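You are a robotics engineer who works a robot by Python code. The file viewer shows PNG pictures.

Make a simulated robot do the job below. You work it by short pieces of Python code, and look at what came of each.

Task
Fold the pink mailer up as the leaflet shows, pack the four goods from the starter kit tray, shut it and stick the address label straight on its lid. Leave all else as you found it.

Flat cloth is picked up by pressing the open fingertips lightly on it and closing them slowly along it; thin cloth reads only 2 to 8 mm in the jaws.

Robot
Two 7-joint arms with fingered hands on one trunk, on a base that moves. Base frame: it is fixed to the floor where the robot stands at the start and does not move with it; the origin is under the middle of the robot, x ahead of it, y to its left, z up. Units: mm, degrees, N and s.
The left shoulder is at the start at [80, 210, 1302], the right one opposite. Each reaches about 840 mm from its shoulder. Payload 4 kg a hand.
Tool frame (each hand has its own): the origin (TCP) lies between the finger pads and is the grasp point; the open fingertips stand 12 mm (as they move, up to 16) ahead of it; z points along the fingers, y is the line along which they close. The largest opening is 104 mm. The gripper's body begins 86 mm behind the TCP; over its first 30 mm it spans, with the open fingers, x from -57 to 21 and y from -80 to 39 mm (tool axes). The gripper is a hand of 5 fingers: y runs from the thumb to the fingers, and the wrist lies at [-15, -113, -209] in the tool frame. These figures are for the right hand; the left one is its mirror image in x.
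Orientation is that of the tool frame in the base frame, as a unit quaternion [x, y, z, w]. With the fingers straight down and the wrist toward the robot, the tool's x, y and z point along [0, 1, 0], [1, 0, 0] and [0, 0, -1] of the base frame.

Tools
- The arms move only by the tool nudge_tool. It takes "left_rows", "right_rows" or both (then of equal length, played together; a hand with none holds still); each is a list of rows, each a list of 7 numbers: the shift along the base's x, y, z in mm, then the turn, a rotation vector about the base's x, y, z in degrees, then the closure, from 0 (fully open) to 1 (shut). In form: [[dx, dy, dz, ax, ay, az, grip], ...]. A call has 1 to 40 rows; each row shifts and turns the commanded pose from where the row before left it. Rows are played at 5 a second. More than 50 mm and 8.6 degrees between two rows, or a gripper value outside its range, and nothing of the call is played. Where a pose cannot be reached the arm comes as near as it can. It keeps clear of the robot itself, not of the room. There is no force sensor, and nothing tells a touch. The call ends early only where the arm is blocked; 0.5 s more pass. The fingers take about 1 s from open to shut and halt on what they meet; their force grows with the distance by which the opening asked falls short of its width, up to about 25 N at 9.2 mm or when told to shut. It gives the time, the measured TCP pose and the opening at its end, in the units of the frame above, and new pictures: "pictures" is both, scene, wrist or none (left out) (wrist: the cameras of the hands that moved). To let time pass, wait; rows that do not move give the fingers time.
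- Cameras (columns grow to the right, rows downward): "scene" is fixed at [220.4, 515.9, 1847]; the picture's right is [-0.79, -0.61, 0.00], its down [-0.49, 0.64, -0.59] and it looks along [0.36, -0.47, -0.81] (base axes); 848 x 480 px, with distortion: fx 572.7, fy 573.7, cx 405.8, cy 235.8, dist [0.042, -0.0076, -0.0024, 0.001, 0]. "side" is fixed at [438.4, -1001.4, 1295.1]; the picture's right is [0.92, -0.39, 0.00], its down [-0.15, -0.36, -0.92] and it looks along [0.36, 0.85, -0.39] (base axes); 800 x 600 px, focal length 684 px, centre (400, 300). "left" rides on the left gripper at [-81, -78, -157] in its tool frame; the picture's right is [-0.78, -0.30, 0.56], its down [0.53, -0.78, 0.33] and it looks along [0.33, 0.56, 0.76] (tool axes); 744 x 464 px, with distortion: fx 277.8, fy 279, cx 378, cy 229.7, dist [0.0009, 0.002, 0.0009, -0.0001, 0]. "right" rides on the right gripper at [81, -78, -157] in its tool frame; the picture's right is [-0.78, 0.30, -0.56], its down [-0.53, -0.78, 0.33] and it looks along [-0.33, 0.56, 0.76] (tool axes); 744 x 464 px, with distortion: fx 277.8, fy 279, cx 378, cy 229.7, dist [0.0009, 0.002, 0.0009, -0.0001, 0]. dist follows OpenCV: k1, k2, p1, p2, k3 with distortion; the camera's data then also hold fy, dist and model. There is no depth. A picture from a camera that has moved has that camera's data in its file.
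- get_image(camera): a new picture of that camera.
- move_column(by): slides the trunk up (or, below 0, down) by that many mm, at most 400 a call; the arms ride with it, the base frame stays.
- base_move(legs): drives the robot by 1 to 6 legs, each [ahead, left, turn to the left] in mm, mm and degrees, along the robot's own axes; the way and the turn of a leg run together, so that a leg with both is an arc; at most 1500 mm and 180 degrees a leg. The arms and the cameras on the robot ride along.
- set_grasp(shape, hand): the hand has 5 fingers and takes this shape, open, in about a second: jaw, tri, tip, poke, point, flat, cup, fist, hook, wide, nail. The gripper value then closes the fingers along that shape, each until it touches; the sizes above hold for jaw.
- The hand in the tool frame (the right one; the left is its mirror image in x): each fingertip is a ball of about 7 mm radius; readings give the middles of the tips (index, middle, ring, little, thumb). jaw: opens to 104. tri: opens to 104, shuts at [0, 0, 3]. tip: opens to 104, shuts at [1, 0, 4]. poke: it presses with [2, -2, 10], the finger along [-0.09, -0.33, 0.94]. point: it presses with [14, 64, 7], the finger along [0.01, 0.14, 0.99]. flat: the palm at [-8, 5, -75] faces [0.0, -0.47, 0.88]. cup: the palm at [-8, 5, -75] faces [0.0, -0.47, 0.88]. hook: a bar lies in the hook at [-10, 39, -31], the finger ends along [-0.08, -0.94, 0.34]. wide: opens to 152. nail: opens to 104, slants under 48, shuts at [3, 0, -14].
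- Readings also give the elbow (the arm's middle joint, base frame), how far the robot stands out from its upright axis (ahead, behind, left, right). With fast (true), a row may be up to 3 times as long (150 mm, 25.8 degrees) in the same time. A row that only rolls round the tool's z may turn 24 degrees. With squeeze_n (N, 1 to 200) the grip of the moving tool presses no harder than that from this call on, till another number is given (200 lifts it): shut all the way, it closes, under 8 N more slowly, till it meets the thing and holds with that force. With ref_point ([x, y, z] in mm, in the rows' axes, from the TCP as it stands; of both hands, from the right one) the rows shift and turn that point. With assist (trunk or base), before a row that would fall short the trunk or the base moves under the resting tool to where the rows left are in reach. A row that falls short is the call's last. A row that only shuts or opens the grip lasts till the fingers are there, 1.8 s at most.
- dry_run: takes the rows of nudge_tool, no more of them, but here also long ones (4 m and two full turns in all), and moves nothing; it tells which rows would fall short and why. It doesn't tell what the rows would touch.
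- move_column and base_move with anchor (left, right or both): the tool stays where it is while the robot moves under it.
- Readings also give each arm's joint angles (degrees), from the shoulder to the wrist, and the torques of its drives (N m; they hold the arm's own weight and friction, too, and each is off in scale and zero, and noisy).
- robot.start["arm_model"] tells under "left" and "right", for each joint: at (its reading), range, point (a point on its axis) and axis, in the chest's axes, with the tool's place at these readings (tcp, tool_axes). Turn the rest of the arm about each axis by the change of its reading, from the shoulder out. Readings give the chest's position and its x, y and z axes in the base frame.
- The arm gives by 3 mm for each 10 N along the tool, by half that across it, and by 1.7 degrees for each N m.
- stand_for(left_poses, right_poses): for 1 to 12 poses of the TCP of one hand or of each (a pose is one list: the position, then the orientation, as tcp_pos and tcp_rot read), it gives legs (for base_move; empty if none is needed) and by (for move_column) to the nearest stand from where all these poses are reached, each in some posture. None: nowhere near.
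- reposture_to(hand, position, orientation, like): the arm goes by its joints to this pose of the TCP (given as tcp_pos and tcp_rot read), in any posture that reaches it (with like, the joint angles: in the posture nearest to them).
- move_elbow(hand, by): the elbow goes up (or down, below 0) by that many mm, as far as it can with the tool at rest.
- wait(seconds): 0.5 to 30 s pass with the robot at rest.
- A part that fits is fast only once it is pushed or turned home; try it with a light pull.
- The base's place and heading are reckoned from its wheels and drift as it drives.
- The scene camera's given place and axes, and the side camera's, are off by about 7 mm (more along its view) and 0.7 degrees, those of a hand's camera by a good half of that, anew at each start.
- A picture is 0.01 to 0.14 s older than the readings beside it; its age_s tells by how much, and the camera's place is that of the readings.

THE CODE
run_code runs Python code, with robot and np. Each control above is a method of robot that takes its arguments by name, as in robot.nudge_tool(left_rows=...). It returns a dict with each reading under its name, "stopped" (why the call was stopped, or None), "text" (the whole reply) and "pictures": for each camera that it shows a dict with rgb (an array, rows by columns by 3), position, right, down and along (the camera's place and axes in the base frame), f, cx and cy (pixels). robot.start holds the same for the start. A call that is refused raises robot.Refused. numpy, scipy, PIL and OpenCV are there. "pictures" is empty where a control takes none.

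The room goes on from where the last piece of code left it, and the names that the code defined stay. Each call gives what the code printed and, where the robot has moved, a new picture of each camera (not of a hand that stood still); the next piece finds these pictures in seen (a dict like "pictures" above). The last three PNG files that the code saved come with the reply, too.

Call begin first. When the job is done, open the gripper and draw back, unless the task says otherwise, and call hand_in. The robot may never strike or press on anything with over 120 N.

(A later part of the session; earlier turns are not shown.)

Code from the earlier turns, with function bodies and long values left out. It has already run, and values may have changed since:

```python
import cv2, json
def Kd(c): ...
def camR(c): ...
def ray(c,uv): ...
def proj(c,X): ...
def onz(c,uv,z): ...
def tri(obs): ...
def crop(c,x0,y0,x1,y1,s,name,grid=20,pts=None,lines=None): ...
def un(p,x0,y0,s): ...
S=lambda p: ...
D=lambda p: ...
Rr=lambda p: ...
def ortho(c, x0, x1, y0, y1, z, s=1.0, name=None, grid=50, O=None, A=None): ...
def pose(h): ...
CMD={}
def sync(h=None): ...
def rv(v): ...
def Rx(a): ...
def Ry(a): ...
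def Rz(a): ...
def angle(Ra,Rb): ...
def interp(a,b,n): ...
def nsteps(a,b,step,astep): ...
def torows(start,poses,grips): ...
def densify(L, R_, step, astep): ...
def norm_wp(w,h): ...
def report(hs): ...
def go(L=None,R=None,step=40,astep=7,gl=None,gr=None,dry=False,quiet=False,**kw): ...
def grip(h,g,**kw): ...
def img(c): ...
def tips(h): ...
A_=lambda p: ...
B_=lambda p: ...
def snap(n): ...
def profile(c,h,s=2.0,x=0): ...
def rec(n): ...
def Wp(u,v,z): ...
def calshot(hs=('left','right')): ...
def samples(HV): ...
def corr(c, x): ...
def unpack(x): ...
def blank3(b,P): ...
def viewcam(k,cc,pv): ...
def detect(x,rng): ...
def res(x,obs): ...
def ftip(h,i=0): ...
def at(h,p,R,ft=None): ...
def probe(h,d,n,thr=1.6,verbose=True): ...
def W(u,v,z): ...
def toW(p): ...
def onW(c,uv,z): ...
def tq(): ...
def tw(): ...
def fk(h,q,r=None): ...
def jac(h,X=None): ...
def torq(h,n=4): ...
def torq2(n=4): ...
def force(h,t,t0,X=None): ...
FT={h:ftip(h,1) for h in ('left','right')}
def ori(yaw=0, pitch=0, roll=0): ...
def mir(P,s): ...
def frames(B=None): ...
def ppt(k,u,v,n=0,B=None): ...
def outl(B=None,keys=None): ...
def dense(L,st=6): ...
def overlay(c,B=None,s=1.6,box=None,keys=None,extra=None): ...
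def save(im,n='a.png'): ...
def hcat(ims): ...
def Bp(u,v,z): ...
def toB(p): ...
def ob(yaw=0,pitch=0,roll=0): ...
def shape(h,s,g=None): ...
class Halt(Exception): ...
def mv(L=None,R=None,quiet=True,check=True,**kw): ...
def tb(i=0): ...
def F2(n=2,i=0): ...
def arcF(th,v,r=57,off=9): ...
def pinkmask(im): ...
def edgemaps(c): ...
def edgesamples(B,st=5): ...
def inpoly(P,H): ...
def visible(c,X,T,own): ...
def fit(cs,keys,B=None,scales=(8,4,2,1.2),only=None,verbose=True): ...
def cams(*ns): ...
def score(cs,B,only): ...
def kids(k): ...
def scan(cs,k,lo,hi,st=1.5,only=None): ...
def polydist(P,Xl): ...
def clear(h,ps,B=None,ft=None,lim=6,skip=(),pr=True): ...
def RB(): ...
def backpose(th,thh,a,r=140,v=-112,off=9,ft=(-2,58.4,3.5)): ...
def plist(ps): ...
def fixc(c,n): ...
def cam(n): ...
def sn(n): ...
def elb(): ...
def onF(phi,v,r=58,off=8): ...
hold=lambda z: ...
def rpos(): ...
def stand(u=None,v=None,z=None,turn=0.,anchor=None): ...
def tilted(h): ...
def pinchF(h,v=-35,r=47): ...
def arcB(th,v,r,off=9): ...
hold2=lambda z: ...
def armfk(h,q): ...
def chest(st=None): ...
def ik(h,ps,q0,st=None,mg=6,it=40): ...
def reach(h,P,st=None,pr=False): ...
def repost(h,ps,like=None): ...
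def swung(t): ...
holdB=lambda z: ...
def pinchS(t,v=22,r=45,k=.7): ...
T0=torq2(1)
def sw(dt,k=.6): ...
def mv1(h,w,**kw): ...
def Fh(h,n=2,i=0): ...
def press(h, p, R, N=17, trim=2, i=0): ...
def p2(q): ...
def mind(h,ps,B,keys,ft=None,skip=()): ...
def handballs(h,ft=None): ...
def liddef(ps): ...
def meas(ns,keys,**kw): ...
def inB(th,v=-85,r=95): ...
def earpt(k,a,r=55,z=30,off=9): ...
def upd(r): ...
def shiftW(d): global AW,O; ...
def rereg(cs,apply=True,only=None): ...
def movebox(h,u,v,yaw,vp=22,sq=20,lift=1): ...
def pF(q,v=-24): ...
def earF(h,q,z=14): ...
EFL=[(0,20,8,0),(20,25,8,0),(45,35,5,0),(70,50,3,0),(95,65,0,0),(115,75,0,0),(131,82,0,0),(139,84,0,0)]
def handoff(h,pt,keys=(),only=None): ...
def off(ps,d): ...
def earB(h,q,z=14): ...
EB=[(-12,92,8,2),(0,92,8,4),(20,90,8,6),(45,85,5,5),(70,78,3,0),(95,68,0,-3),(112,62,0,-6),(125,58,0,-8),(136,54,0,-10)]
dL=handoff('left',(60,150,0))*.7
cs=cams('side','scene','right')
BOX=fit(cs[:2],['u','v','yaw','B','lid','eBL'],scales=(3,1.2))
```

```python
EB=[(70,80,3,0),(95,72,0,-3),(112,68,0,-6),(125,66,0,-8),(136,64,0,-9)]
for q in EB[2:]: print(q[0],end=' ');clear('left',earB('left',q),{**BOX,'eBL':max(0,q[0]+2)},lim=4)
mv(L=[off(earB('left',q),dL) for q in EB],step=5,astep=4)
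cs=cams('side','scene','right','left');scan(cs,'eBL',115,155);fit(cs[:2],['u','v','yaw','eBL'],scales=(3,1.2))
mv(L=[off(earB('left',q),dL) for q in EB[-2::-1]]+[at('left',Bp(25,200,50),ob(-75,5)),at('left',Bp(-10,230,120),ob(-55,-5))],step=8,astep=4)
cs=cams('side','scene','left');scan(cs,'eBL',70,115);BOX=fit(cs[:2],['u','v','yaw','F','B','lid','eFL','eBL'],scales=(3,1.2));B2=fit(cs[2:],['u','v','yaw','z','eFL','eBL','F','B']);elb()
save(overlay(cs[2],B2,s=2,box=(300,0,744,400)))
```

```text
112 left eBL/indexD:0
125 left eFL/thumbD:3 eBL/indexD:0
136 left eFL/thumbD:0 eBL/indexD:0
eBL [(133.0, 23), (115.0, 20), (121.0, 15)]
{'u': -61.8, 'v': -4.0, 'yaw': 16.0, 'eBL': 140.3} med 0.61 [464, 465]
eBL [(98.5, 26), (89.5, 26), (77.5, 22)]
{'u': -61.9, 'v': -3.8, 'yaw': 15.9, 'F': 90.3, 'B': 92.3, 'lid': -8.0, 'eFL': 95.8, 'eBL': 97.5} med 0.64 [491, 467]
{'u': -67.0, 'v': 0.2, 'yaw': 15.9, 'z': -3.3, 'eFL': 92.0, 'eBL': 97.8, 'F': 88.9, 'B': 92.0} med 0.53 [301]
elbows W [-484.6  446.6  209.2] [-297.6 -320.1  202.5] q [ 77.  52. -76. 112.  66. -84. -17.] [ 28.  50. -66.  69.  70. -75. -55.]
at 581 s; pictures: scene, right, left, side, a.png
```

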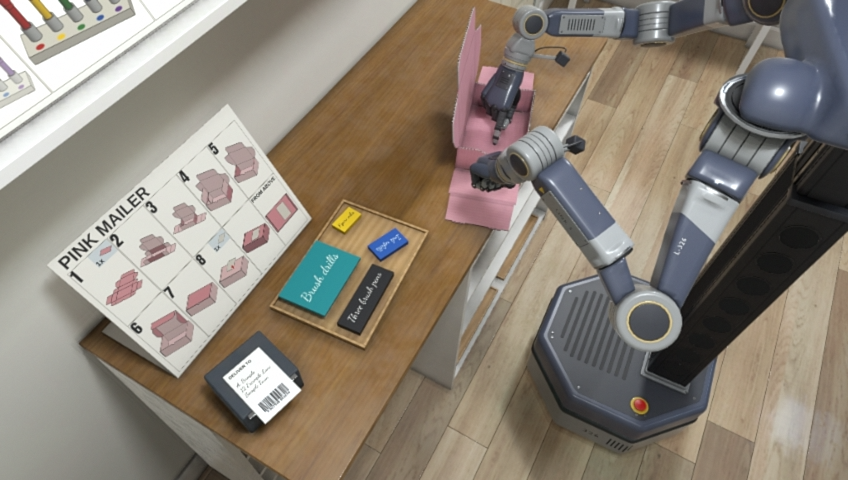

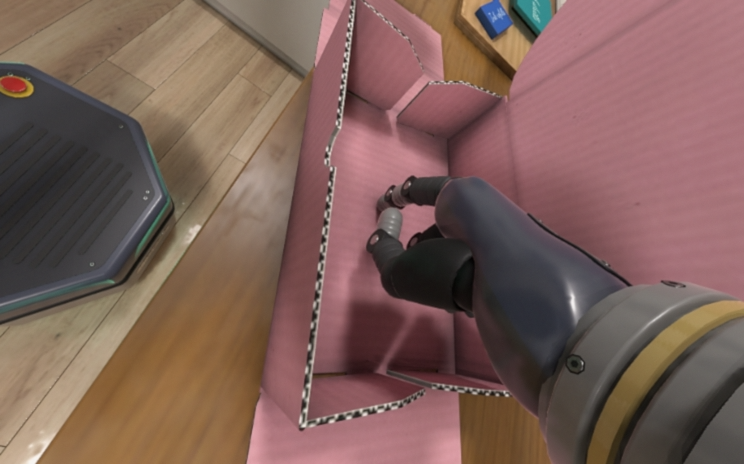

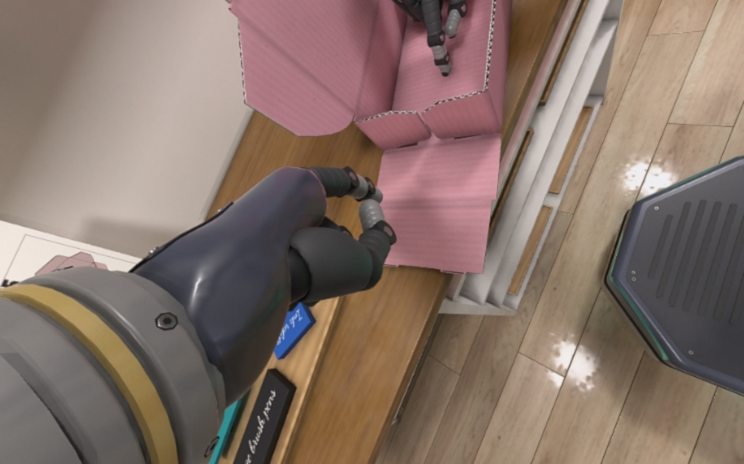

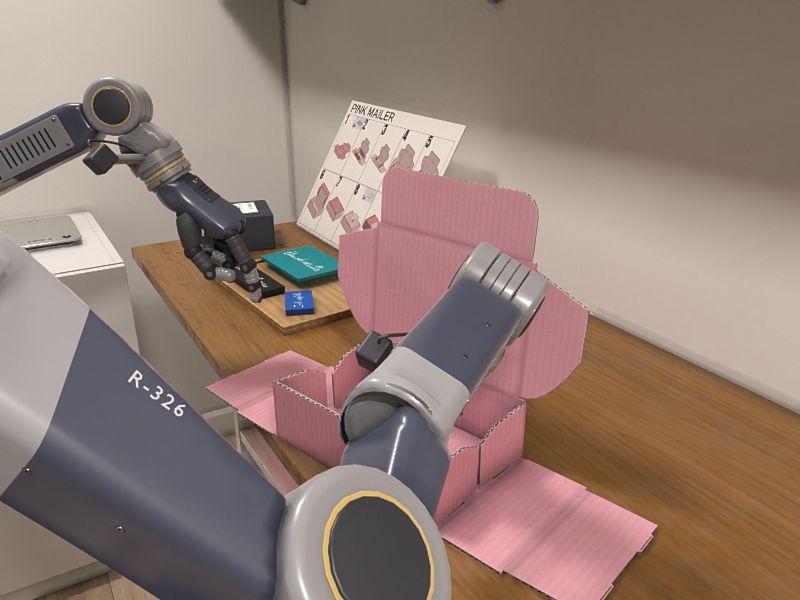

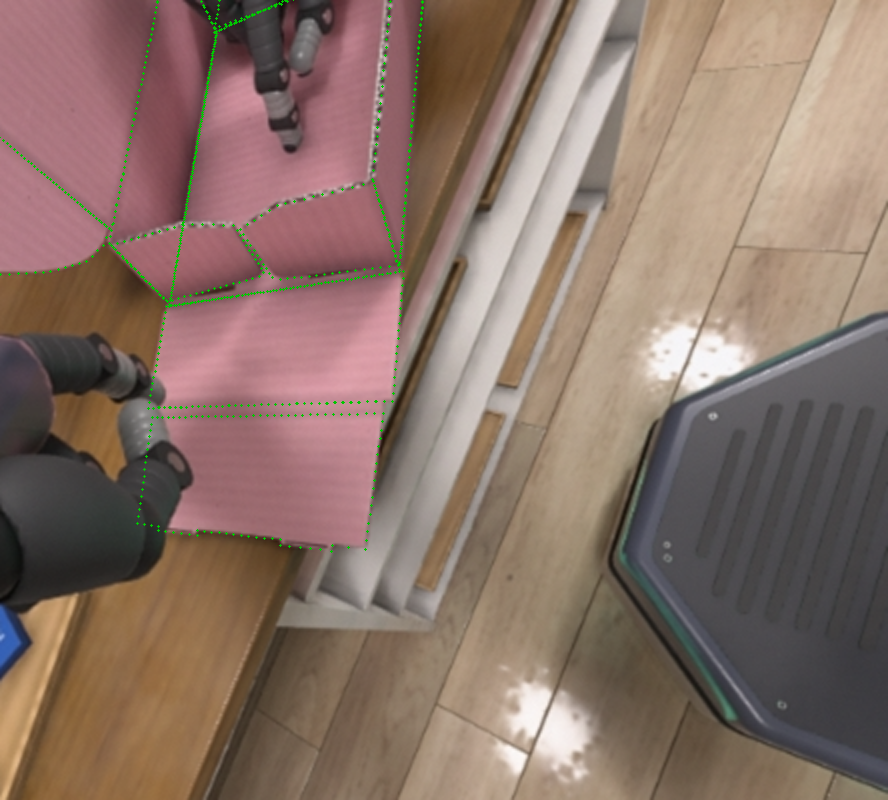

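```python
BOX.update(eFL=93.5,eBL=97.5)
RH=ob(62,-12,0)
clear('right',at('right',Bp(0,-15,8),RH),skip=('indexD',))
mv(R=(CMD['right'][0]+[0,0,25],None),step=5)
mv(R=at('right',Bp(0,-15,22),RH),step=10)
press('right',Bp(0,-15,8),RH,N=14)
dL=RB()@np.array([-3,3,0.])
Rk=ob(-60,-22)
pts=[Bp(0,80,110),Bp(0,80,47),Bp(0,106,47),Bp(0,85,50),Bp(0,85,90)]
for p_ in pts: clear('left',at('left',p_,Rk))
mv(L=[off(at('left',Bp(0,130,130),Rk),dL)]+[off(at('left',p_,Rk),dL) for p_ in pts[:2]],step=20)
mv(L=[off(at('left',p_,Rk),dL) for p_ in pts[2:]],step=5)
Rk=ob(-25,-10)
pts=[Bp(30,75,75),Bp(50,75,58),Bp(68,75,58),Bp(40,75,70),Bp(10,110,130)]
for p_ in pts: clear('left',at('left',p_,Rk),{**BOX,'B':87})
mv(L=[off(at('left',p_,Rk),dL) for p_ in pts],step=6)
mv(L=at('left',Bp(-10,230,120),ob(-55,-5)),step=25)
cs=cams('side','scene','left');BOX.update(eFL=90,eBL=90,B=90);BOX=fit(cs[:2],['u','v','yaw','F','B','lid','eFL','eBL'],scales=(3,1.2));B2=fit(cs[2:],['u','v','yaw','z','eFL','eBL','F','B','lid']);elb()
```

```text
right clear
press right [  0.8   2.8 -14. ] [  2.3 -13.8   8.3]
left clear
left clear
left eFL/indexD:-4 eBL/indexD:-7
left clear
left clear
left clear
left clear
left B/indexD:-2 lid/indexD:-3
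left clear
left clear
{'u': -61.8, 'v': -3.7, 'yaw': 15.9, 'F': 90.0, 'B': 92.3, 'lid': -8.0, 'eFL': 99.3, 'eBL': 89.2} med 0.62 [474, 471]
{'u': -66.6, 'v': -0.1, 'yaw': 16.0, 'z': -2.5, 'eFL': 88.1, 'eBL': 86.9, 'F': 88.4, 'B': 90.8, 'lid': -6.0} med 0.56 [318]
elbows W [-486.5  460.9  230.4] [-298.3 -332.5  205.9] q [ 78.  56. -79. 112.  69. -80. -15.] [ 30.  51. -67.  72.  65. -76. -47.]
at 607 s; pictures: scene, right, side
```

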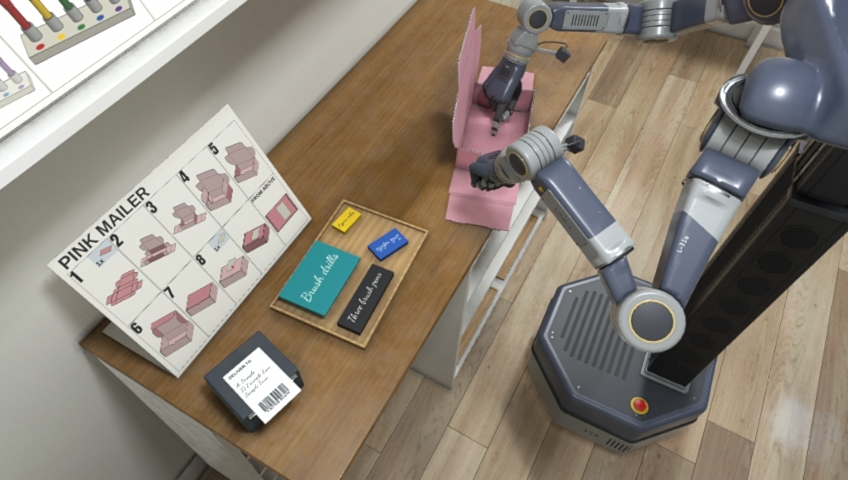

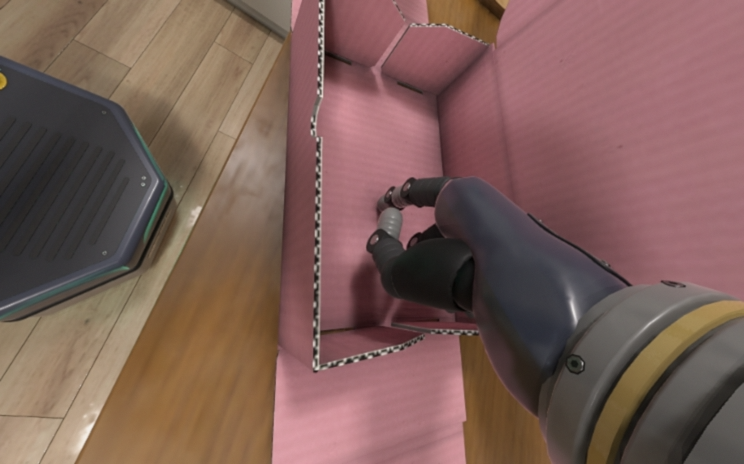

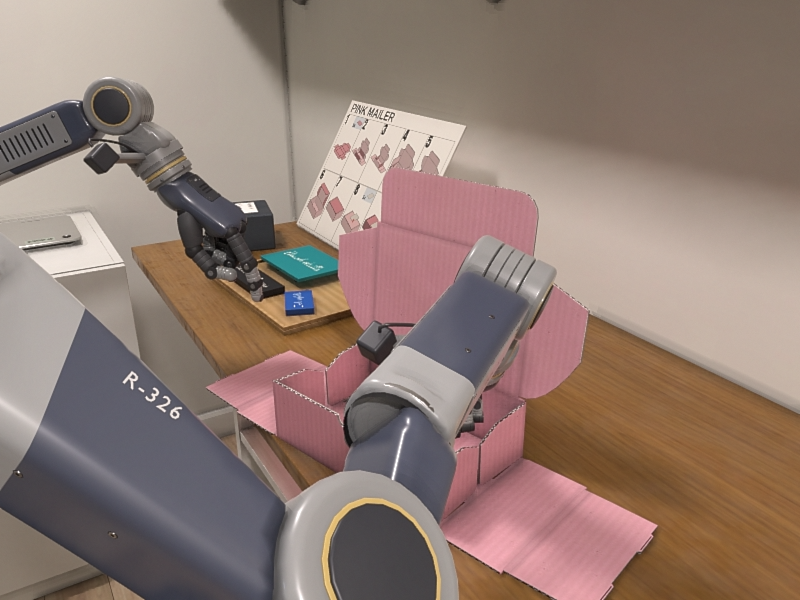

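```python
BOX.update(eFL=88,eBL=87,F=89,B=91,lid=-6.5)
def flap(th,u,r,s=1,off=9):
    t=np.radians(th);return Bp(u,s*(113.5+r*np.cos(t)+off*np.sin(t)),r*np.sin(t)-off*np.cos(t))
def pA(h,q):
    s=1 if h=='left' else -1
    return at(h,flap(q[0],q[1],q[2],s),ob(-s*q[3],q[4]))
PA=[(-6,-85,145,45,42),(-6,-54,135,45,42),(3,-53,134,45,42),(12,-48,132,52,42),(25,-38,130,62,42),(45,-25,128,75,40),(70,-15,128,85,35),(92,-12,128,88,28)]
for q in PA: print(q[0],end=' ');clear('left',pA('left',q),{**BOX,'oL':min(90,max(0,q[0]+2))},lim=6)
reach('left',[pA('left',q) for q in PA],pr=True)
```

```text
-6 left clear
-6 left iL/indexM:-5
3 left iL/indexD:-9
12 left iL/indexD:-7
25 left iL/indexD:-3
45 left iL/indexD:3
70 left iL/indexD:6
92 left iL/indexD:-4
left pen 0 [  91.  -17.  -17.   82.   69.  -98. -117.] [-509.  106.  119.]
left pen 0 [  90.  -15.  -23.   81.   71.  -91. -114.] [-514.  116.  116.]
left pen 0 [  90.  -17.  -24.   85.   70.  -92. -110.] [-513.  110.  117.]
left pen 0 [  90.  -11.  -30.   85.   72.  -95. -105.] [-516.  141.  108.]
left pen 0 [ 86.  -0. -38.  83.  78. -95. -98.] [-522.  198.  100.]
left pen 0 [ 95.  35. -89.  80. 113. -72. -93.] [-550.  379.  152.]
left pen 0 [ 77.  44. -82.  81. 115. -71. -85.] [-489.  418.  181.]
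left pen 0 [ 66.  47. -79.  84. 107. -67. -73.] [-447.  423.  193.]
at 607 s; pictures: none, as the robot has not moved
```

```python
FT['left']=ftip('left')
PA=[(-6,-85,158,52,42),(-6,-55,135,52,42),(3,-54,134,54,42),(12,-48,132,60,42),(25,-38,130,68,42),(45,-25,128,78,40),(70,-15,128,85,35),(90,-12,128,88,28)]
for q in PA[:4]: print(q[0],end=' ');clear('left',pA('left',q),{**BOX,'oL':min(90,max(0,q[0]+2))},lim=6)
a0=pA('left',PA[0]);dL=RB()@np.array([-3,3,0.])
path=[(a0[0]+[0,0,110],a0[1]),(a0[0]+[0,0,40],a0[1])]+[pA('left',q) for q in PA]
path=[off(p_,dL) for p_ in path]
t=go(L=path,dry=True,step=15)
if t.startswith('every'):
    mv(L=path[:3],step=20);elb()
    mv(L=path[3:7],step=6,astep=4);elb()
    cs=cams('side','scene','right');scan(cs,'oL',10,60)
```

```text
-6 left clear
-6 left iL/indexM:-5
3 left iL/indexD:-8
12 left iL/indexD:-7
every row is in reach
left fingertips at the last pose, as now bent (base frame): [[623.0, -315.0, 969.0], [604.0, -226.0, 988.0], [616.0, -215.0, 990.0], [625.0, -207.0, 995.0], [601.0, -280.0, 978.0]]
elbows W [-545.1  157.2  109.4] [-298.9 -329.6  205.8] q [  48.   -9.   14.   77.   78.  -95. -113.] [ 30.  51. -67.  72.  65. -76. -47.]
elbows W [-504.2  214.    98.7] [-298.9 -329.6  205.8] q [  41.    5.    7.   79.   77. -100.  -98.] [ 30.  51. -67.  72.  65. -76. -47.]
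oL [(26.5, 118), (40.0, 49), (46.0, 47)]
at 616 s; pictures: scene, right, left, side
```

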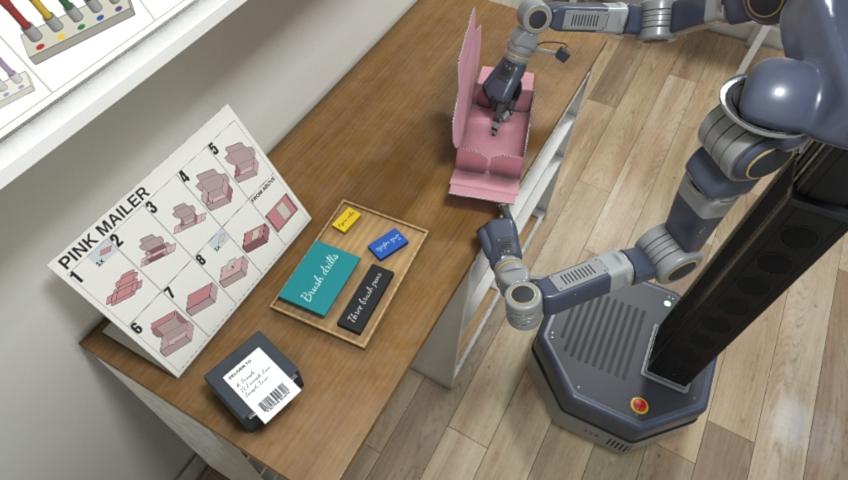

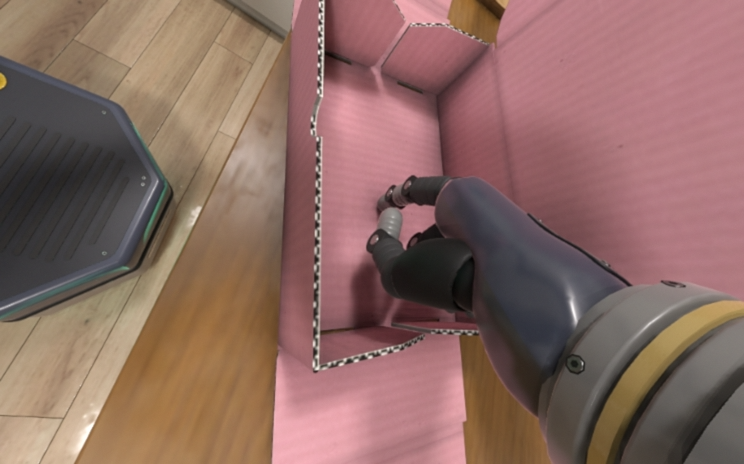

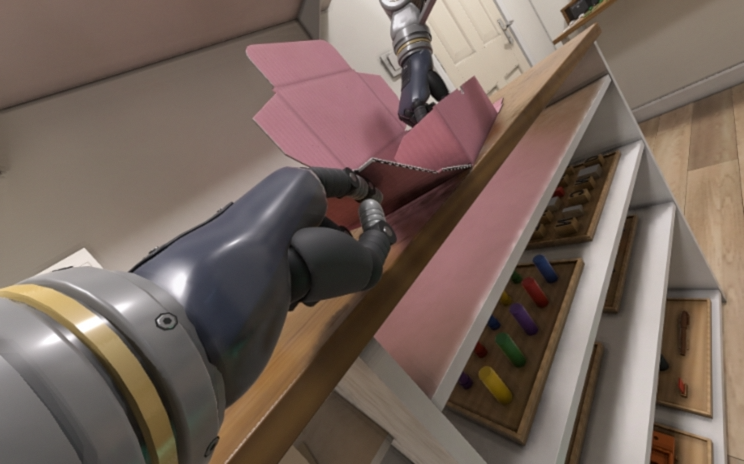

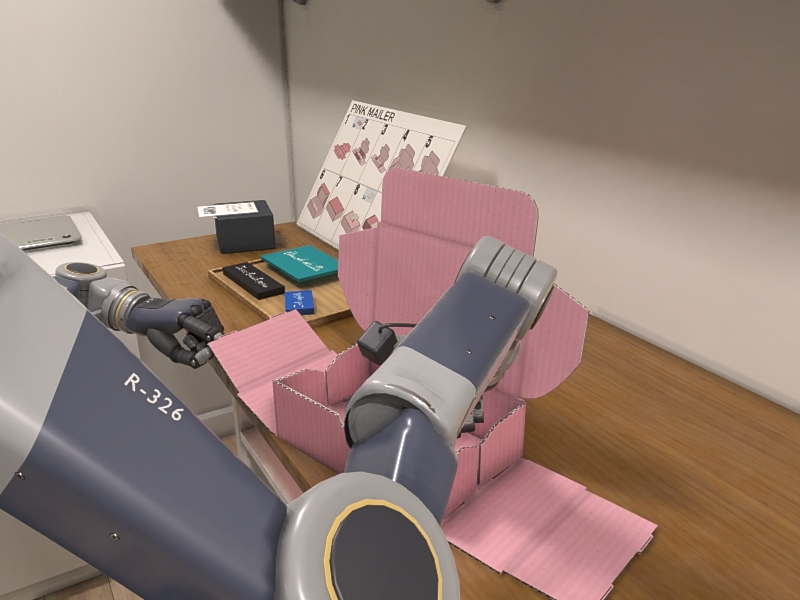

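```python
def scan2(cs,n,lo,hi,blo,bhi,st=3):
    best=[]
    for o in np.arange(lo,hi,st):
        for be in np.arange(blo,bhi,st*1.5):
            best.append((score(cs,{**BOX,'o'+n:o,'s'+n:be/2,'i'+n:be/2},['o'+n,'s'+n,'i'+n]),o,be))
    best.sort(reverse=True);print([(int(a),int(b_),int(c_)) for a,b_,c_ in best[:4]])
    BOX.update({'o'+n:float(best[0][1]),'s'+n:best[0][2]/2,'i'+n:best[0][2]/2})
cs=cams('side','scene','left');scan2(cs[:2],'L',5,40,0,60)
BOX=fit(cs[:2],['oL','sL','iL'],scales=(3,1.2));B2=fit(cs[2:],['u','v','yaw','z','oL','sL','iL'],scales=(4,2,1.2));tb()
save(hcat([overlay(cs[0],s=3,box=(170,280,400,450),keys=['oL','sL','iL']),cv2.resize(cs[2]['rgb'][90:260,320:520],None,fx=3,fy=3,interpolation=cv2.INTER_CUBIC)]))
```

```text
[(140, 20, 13), (121, 23, 9), (117, 26, 0), (115, 17, 18)]
{'oL': 20.4, 'sL': 11.6, 'iL': 0.6} med 0.74 [484, 547]
{'u': -69.5, 'v': -3.9, 'yaw': 16.4, 'z': -4.5, 'oL': 21.9, 'sL': -27.6, 'iL': 40.3} med 0.62 [376]
tips(B) L [-40.8 238.7  46.8] R [ -0.1 -14.4   9.3]
at 616 s; pictures: a.png
```

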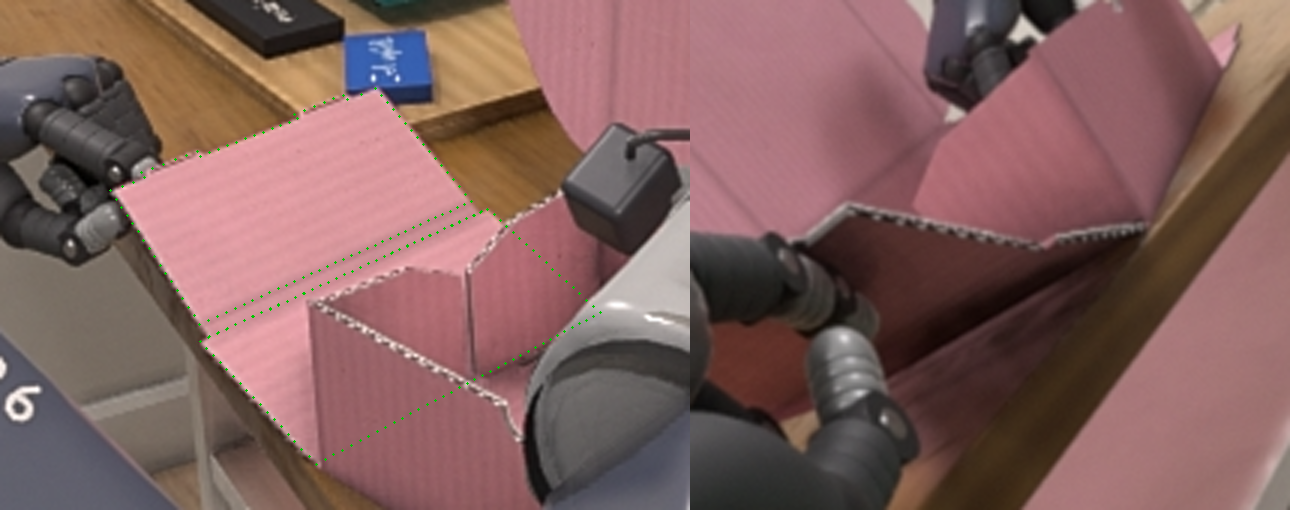

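```python
PA2=[(38,-30,120,72,42),(50,-25,108,78,40),(65,-18,98,83,36),(80,-14,92,86,32)]
mv(L=[off(pA('left',q),dL) for q in PA2],step=6,astep=4);elb()
cs=cams('side','scene','left');scan2(cs[:2],'L',60,92,0,50)
mv(L=[off(pA('left',q),dL) for q in [(91,-12,90,88,28)]],step=4,astep=4)
cs=cams('side','scene','right');scan2(cs,'L',70,98,0,60);BOX=fit(cs[:2],['u','v','yaw','oL','iL','F','B'],scales=(3,1.2));tb()
```

```text
elbows W [-443.5  251.9  109.1] [-301.6 -329.1  204.4] q [ 28.  19.  -4.  80.  71. -99. -84.] [ 31.  51. -67.  72.  65. -76. -47.]
[(112, 81, 13), (110, 78, 18), (102, 84, 4), (101, 81, 9)]
[(105, 85, 22), (104, 88, 13), (99, 88, 18), (99, 91, 9)]
{'u': -61.8, 'v': -4.0, 'yaw': 15.9, 'oL': 86.3, 'iL': 8.8, 'F': 90.0, 'B': 91.0} med 0.75 [490, 444]
tips(B) L [-16.  128.7  88.9] R [  2.8 -14.8   9. ]
at 622 s; pictures: scene, left, side
```

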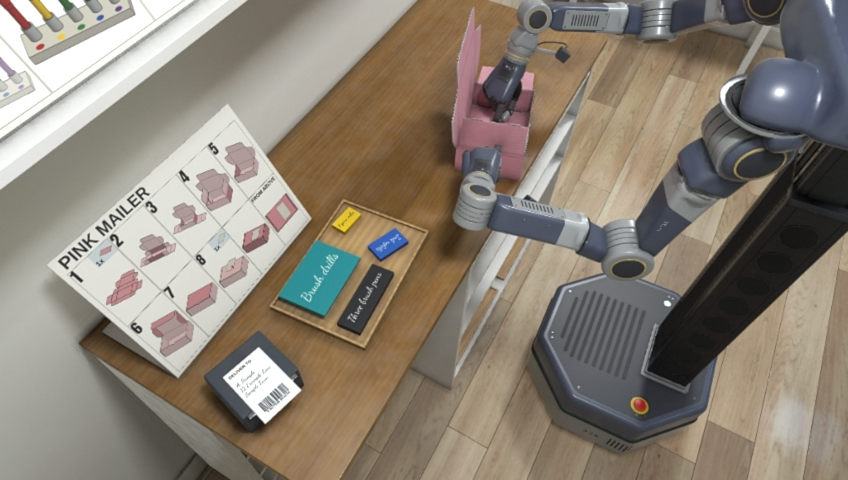

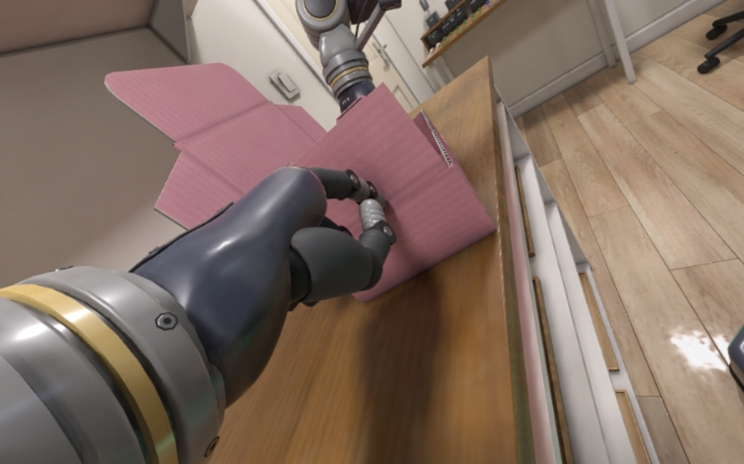

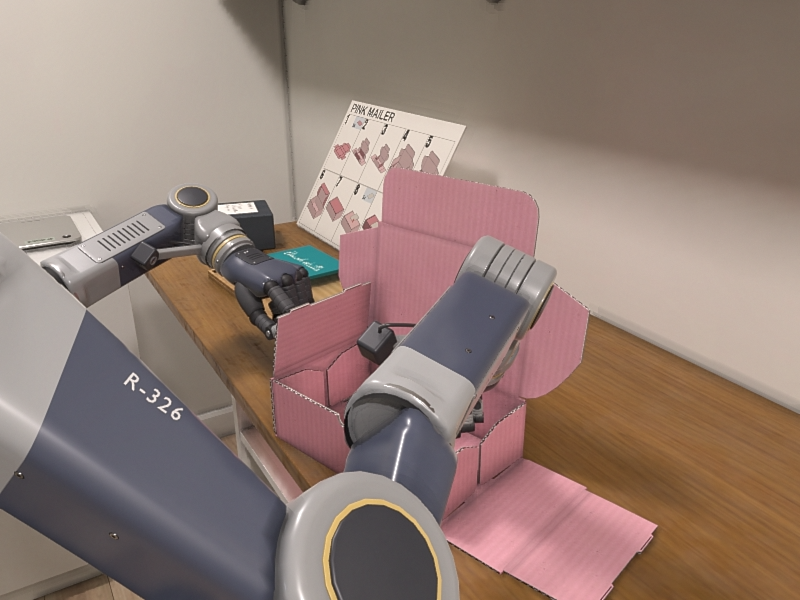

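```python
def roll(be,u,r,s=1,off=9):
    t=np.radians(be);hv=113.5-6.5*np.sin(min(t,np.pi)/2);hz=72.5+6.5*np.cos(min(t,np.pi)/2)
    return Bp(u,s*(hv-r*np.sin(t)+off*np.cos(t)),hz+r*np.cos(t)+off*np.sin(t))
def pR(h,q):
    s=1 if h=='left' else -1
    return at(h,roll(q[0],q[1],q[2],s),ob(-s*q[3],q[4]))
PR_=[(12,-12,30,88,28),(25,-12,45,88,26),(45,-12,50,88,22),(65,-12,50,88,16),(88,-12,50,88,8)]
for q in PR_: print(q[0],end=' ');clear('left',pR('left',q),{**BOX,'oL':90,'sL':q[0]/2,'iL':q[0]/2},lim=6)
mv(L=[off(pR('left',q),dL) for q in PR_],step=5,astep=4);elb()
cs=cams('side','scene','right');scan2(cs,'L',70,98,50,120);BOX=fit(cs[:2],['u','v','yaw','oL','sL','iL','F','B'],scales=(3,1.2));tb()
crop(cs[0],240,290,440,450,5,'a.png',0)
```

```text
12 left iL/indexD:3
25 left iL/indexD:2
45 left iL/indexD:1
65 left iL/indexD:-1
88 left iL/indexD:-2
elbows W [-389.1  254.2  129.2] [-301.6 -333.9  203.3] q [ 15.  28. -16.  88.  51. -96. -60.] [ 31.  51. -67.  72.  65. -76. -47.]
[(84, 91, 90), (73, 91, 99), (73, 85, 104), (73, 88, 95)]
{'u': -62.1, 'v': -3.9, 'yaw': 16.0, 'oL': 90.2, 'sL': 74.9, 'iL': 12.0, 'F': 90.4, 'B': 90.9} med 0.76 [461, 496]
tips(B) L [-14.9  59.1  87.3] R [  0.6 -14.8   9.8]
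at 627 s; pictures: scene, right, left, side, a.png
```

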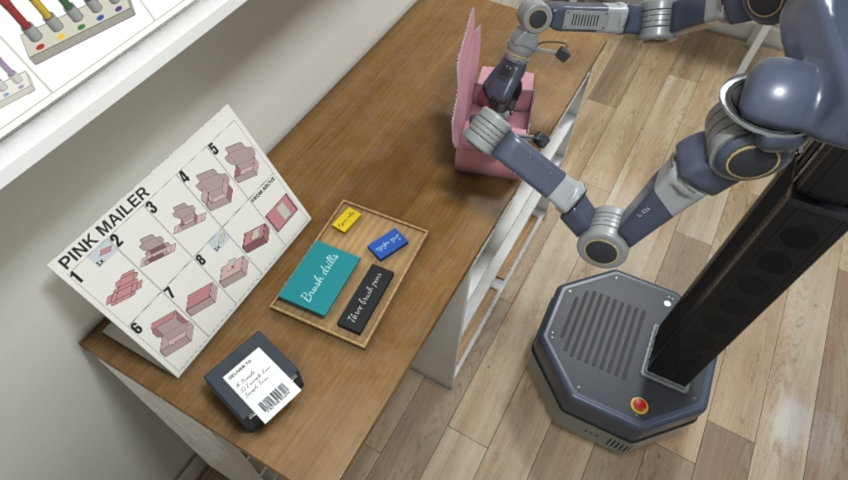

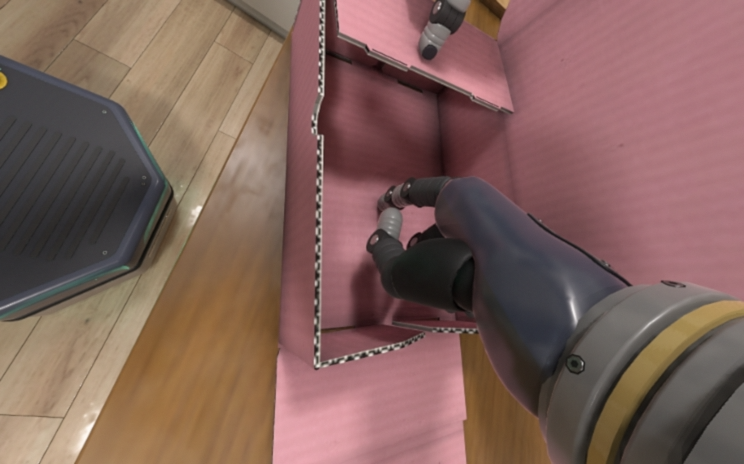

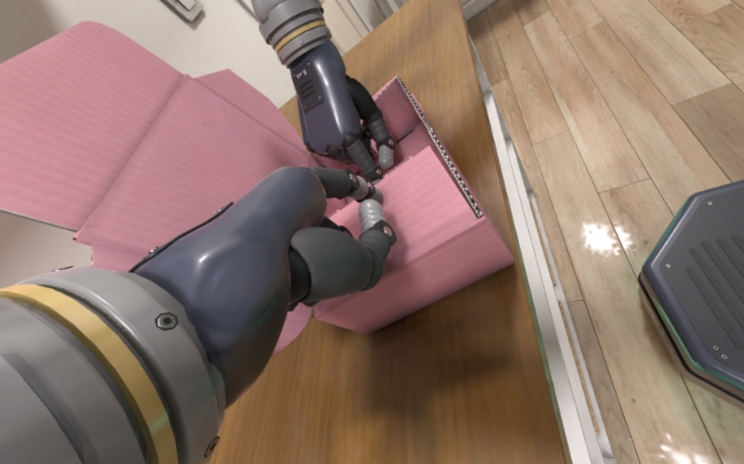

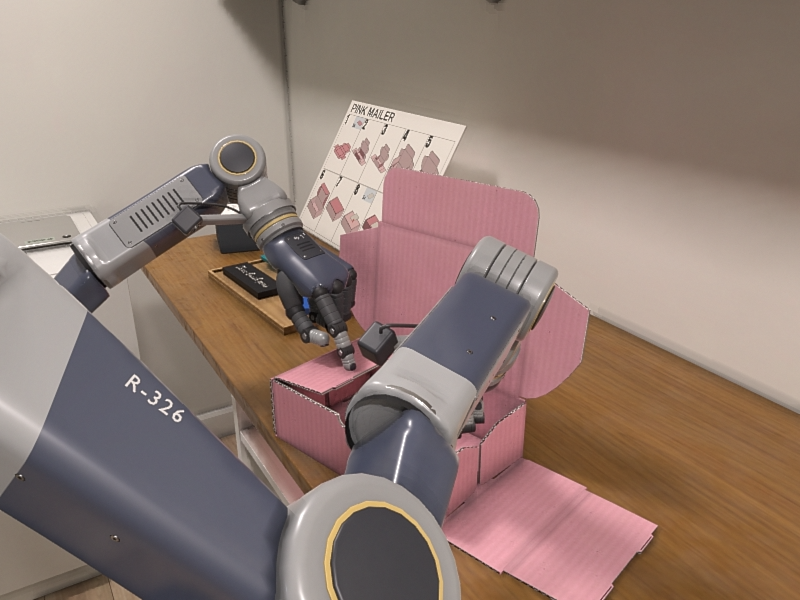

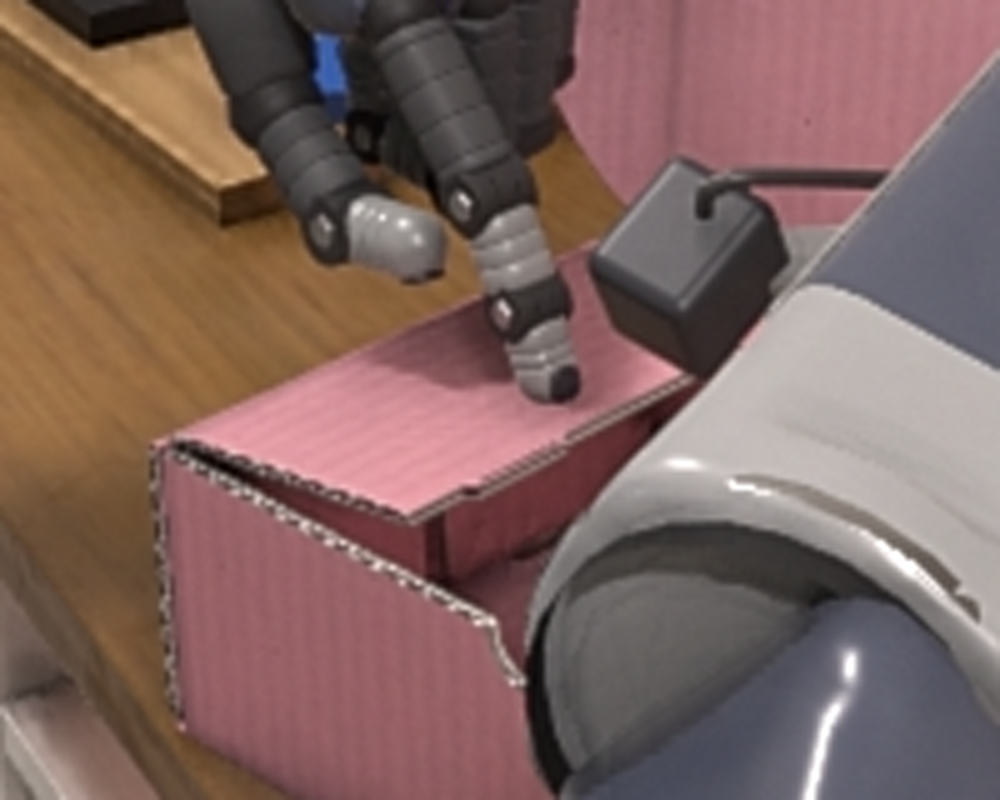

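```python
T0['left']=torq('left',2)
for q in [(100,-12,50,88,5),(114,-12,50,88,2)]:
    mv(L=off(pR('left',q),dL),step=4,astep=4);print(Fh('left',1))
cs=cams('side','scene','right');scan2(cs,'L',70,98,80,140);BOX=fit(cs[:2],['u','v','yaw','oL','sL','iL','F','B'],scales=(3,1.2));tb()
crop(cs[0],240,310,440,450,4,'a.png',0);crop(cs[2],300,0,540,160,4,'b.png',0)
```

```text
[-0.4  0.4 -0.5]
[ 0.5  0.6 -0.4]
[(103, 88, 134), (101, 88, 125), (93, 88, 138), (92, 88, 129)]
{'u': -62.0, 'v': -3.7, 'yaw': 15.9, 'oL': 88.2, 'sL': 70.5, 'iL': 68.0, 'F': 90.6, 'B': 90.7} med 0.83 [419, 496]
tips(B) L [-14.9  58.1  66.4] R [  1.4 -14.6   9.1]
at 631 s; pictures: scene, left, side, a.png, b.png
```

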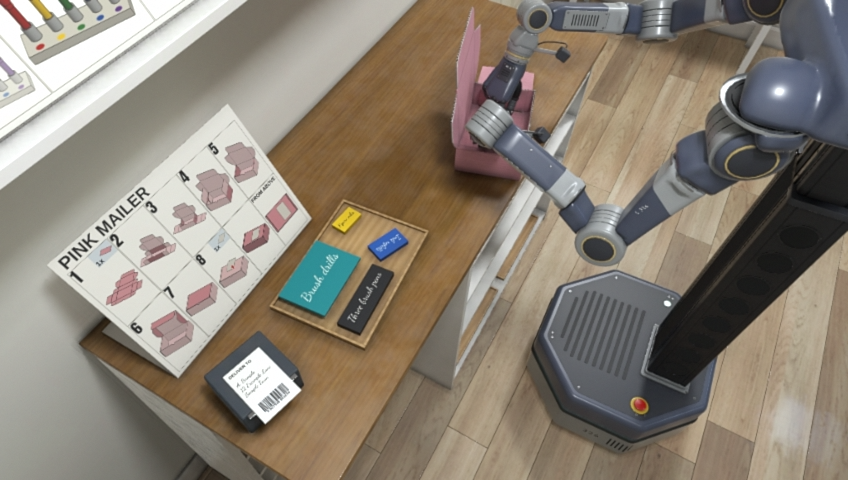

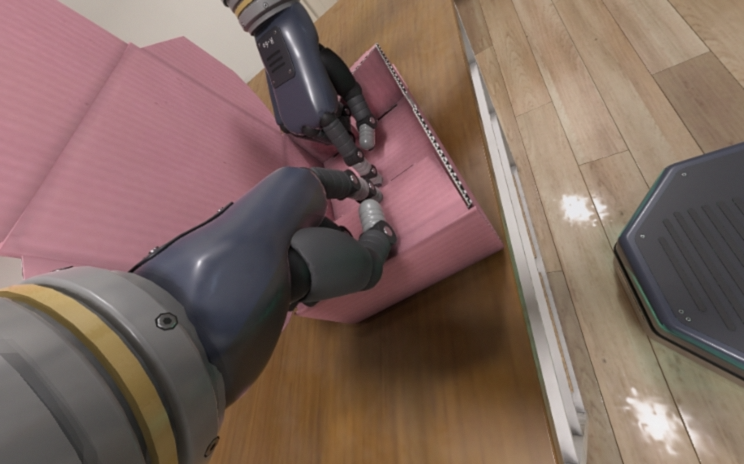

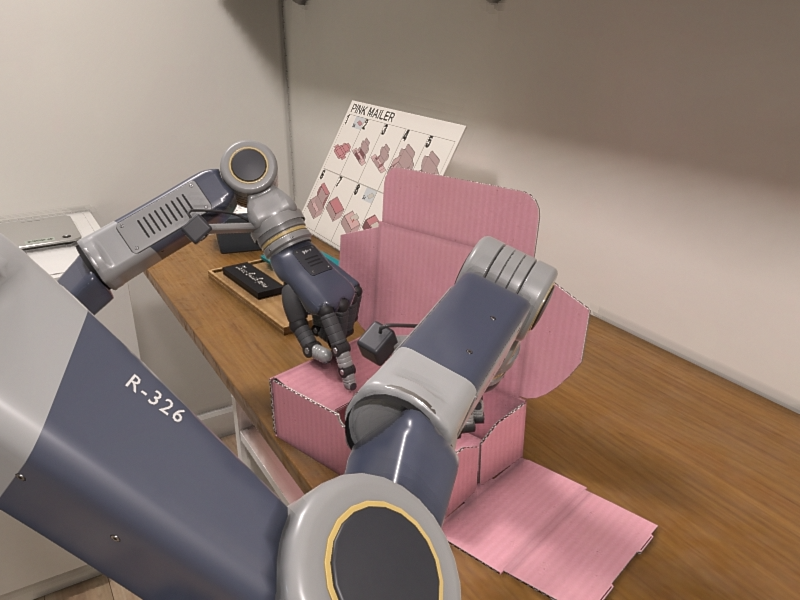

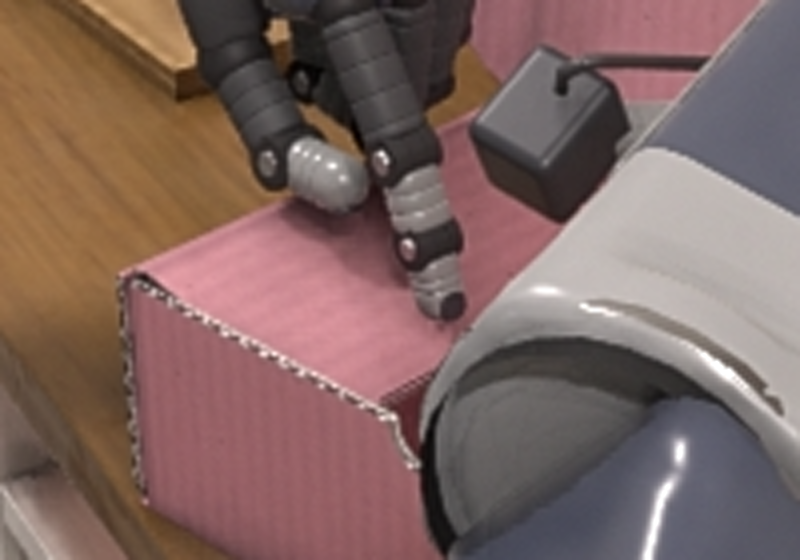

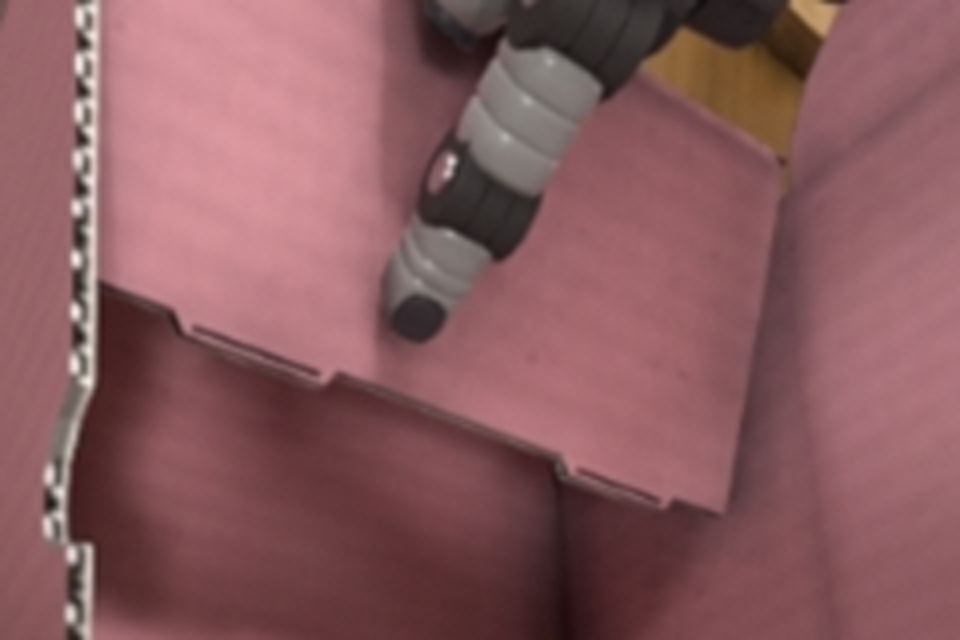

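```python
mv(L=[off(at('left',Bp(-12,v_,z_),ob(-88,p_)),dL) for v_,z_,p_ in ((62,95,8),(90,135,12),(150,175,15),(230,185,15))],step=10)
upd(robot.move_elbow(hand='left',by=100))
shape('left','jaw')
cs=cams('side','scene','left');scan2(cs[:2],'L',45,92,40,120);BOX=fit(cs[:2],['u','v','yaw','oL','sL','iL','F','B'],scales=(3,1.2));elb()
for uu in (192.5,261):print(toB(ppt('iL',0,uu)))
save(overlay(cs[0],s=3,box=(200,260,440,460),keys=['oL','sL','iL']))
```

```text
left jaw 101.7 [[-6.1, 58.8, 3.1], [11.0, 58.3, 4.2], [28.3, 58.7, 0.1], [43.9, 57.2, -19.4], [0.1, -59.6, 2.2]]
[(133, 66, 71), (131, 75, 58), (129, 78, 53), (121, 75, 71)]
{'u': -62.0, 'v': -4.1, 'yaw': 15.9, 'oL': 64.6, 'sL': 74.4, 'iL': -4.8, 'F': 90.3, 'B': 91.2} med 0.71 [523, 451]
elbows W [-466.4  476.1  262.5] [-300.5 -333.8  204. ] q [ 75.  64. -74.  89. 110. -82. -65.] [ 31.  51. -67.  72.  65. -76. -47.]
[  0.  139.8  70.7]
[ -0.   92.  119.9]
at 640 s; pictures: scene, right, left, side, a.png
```

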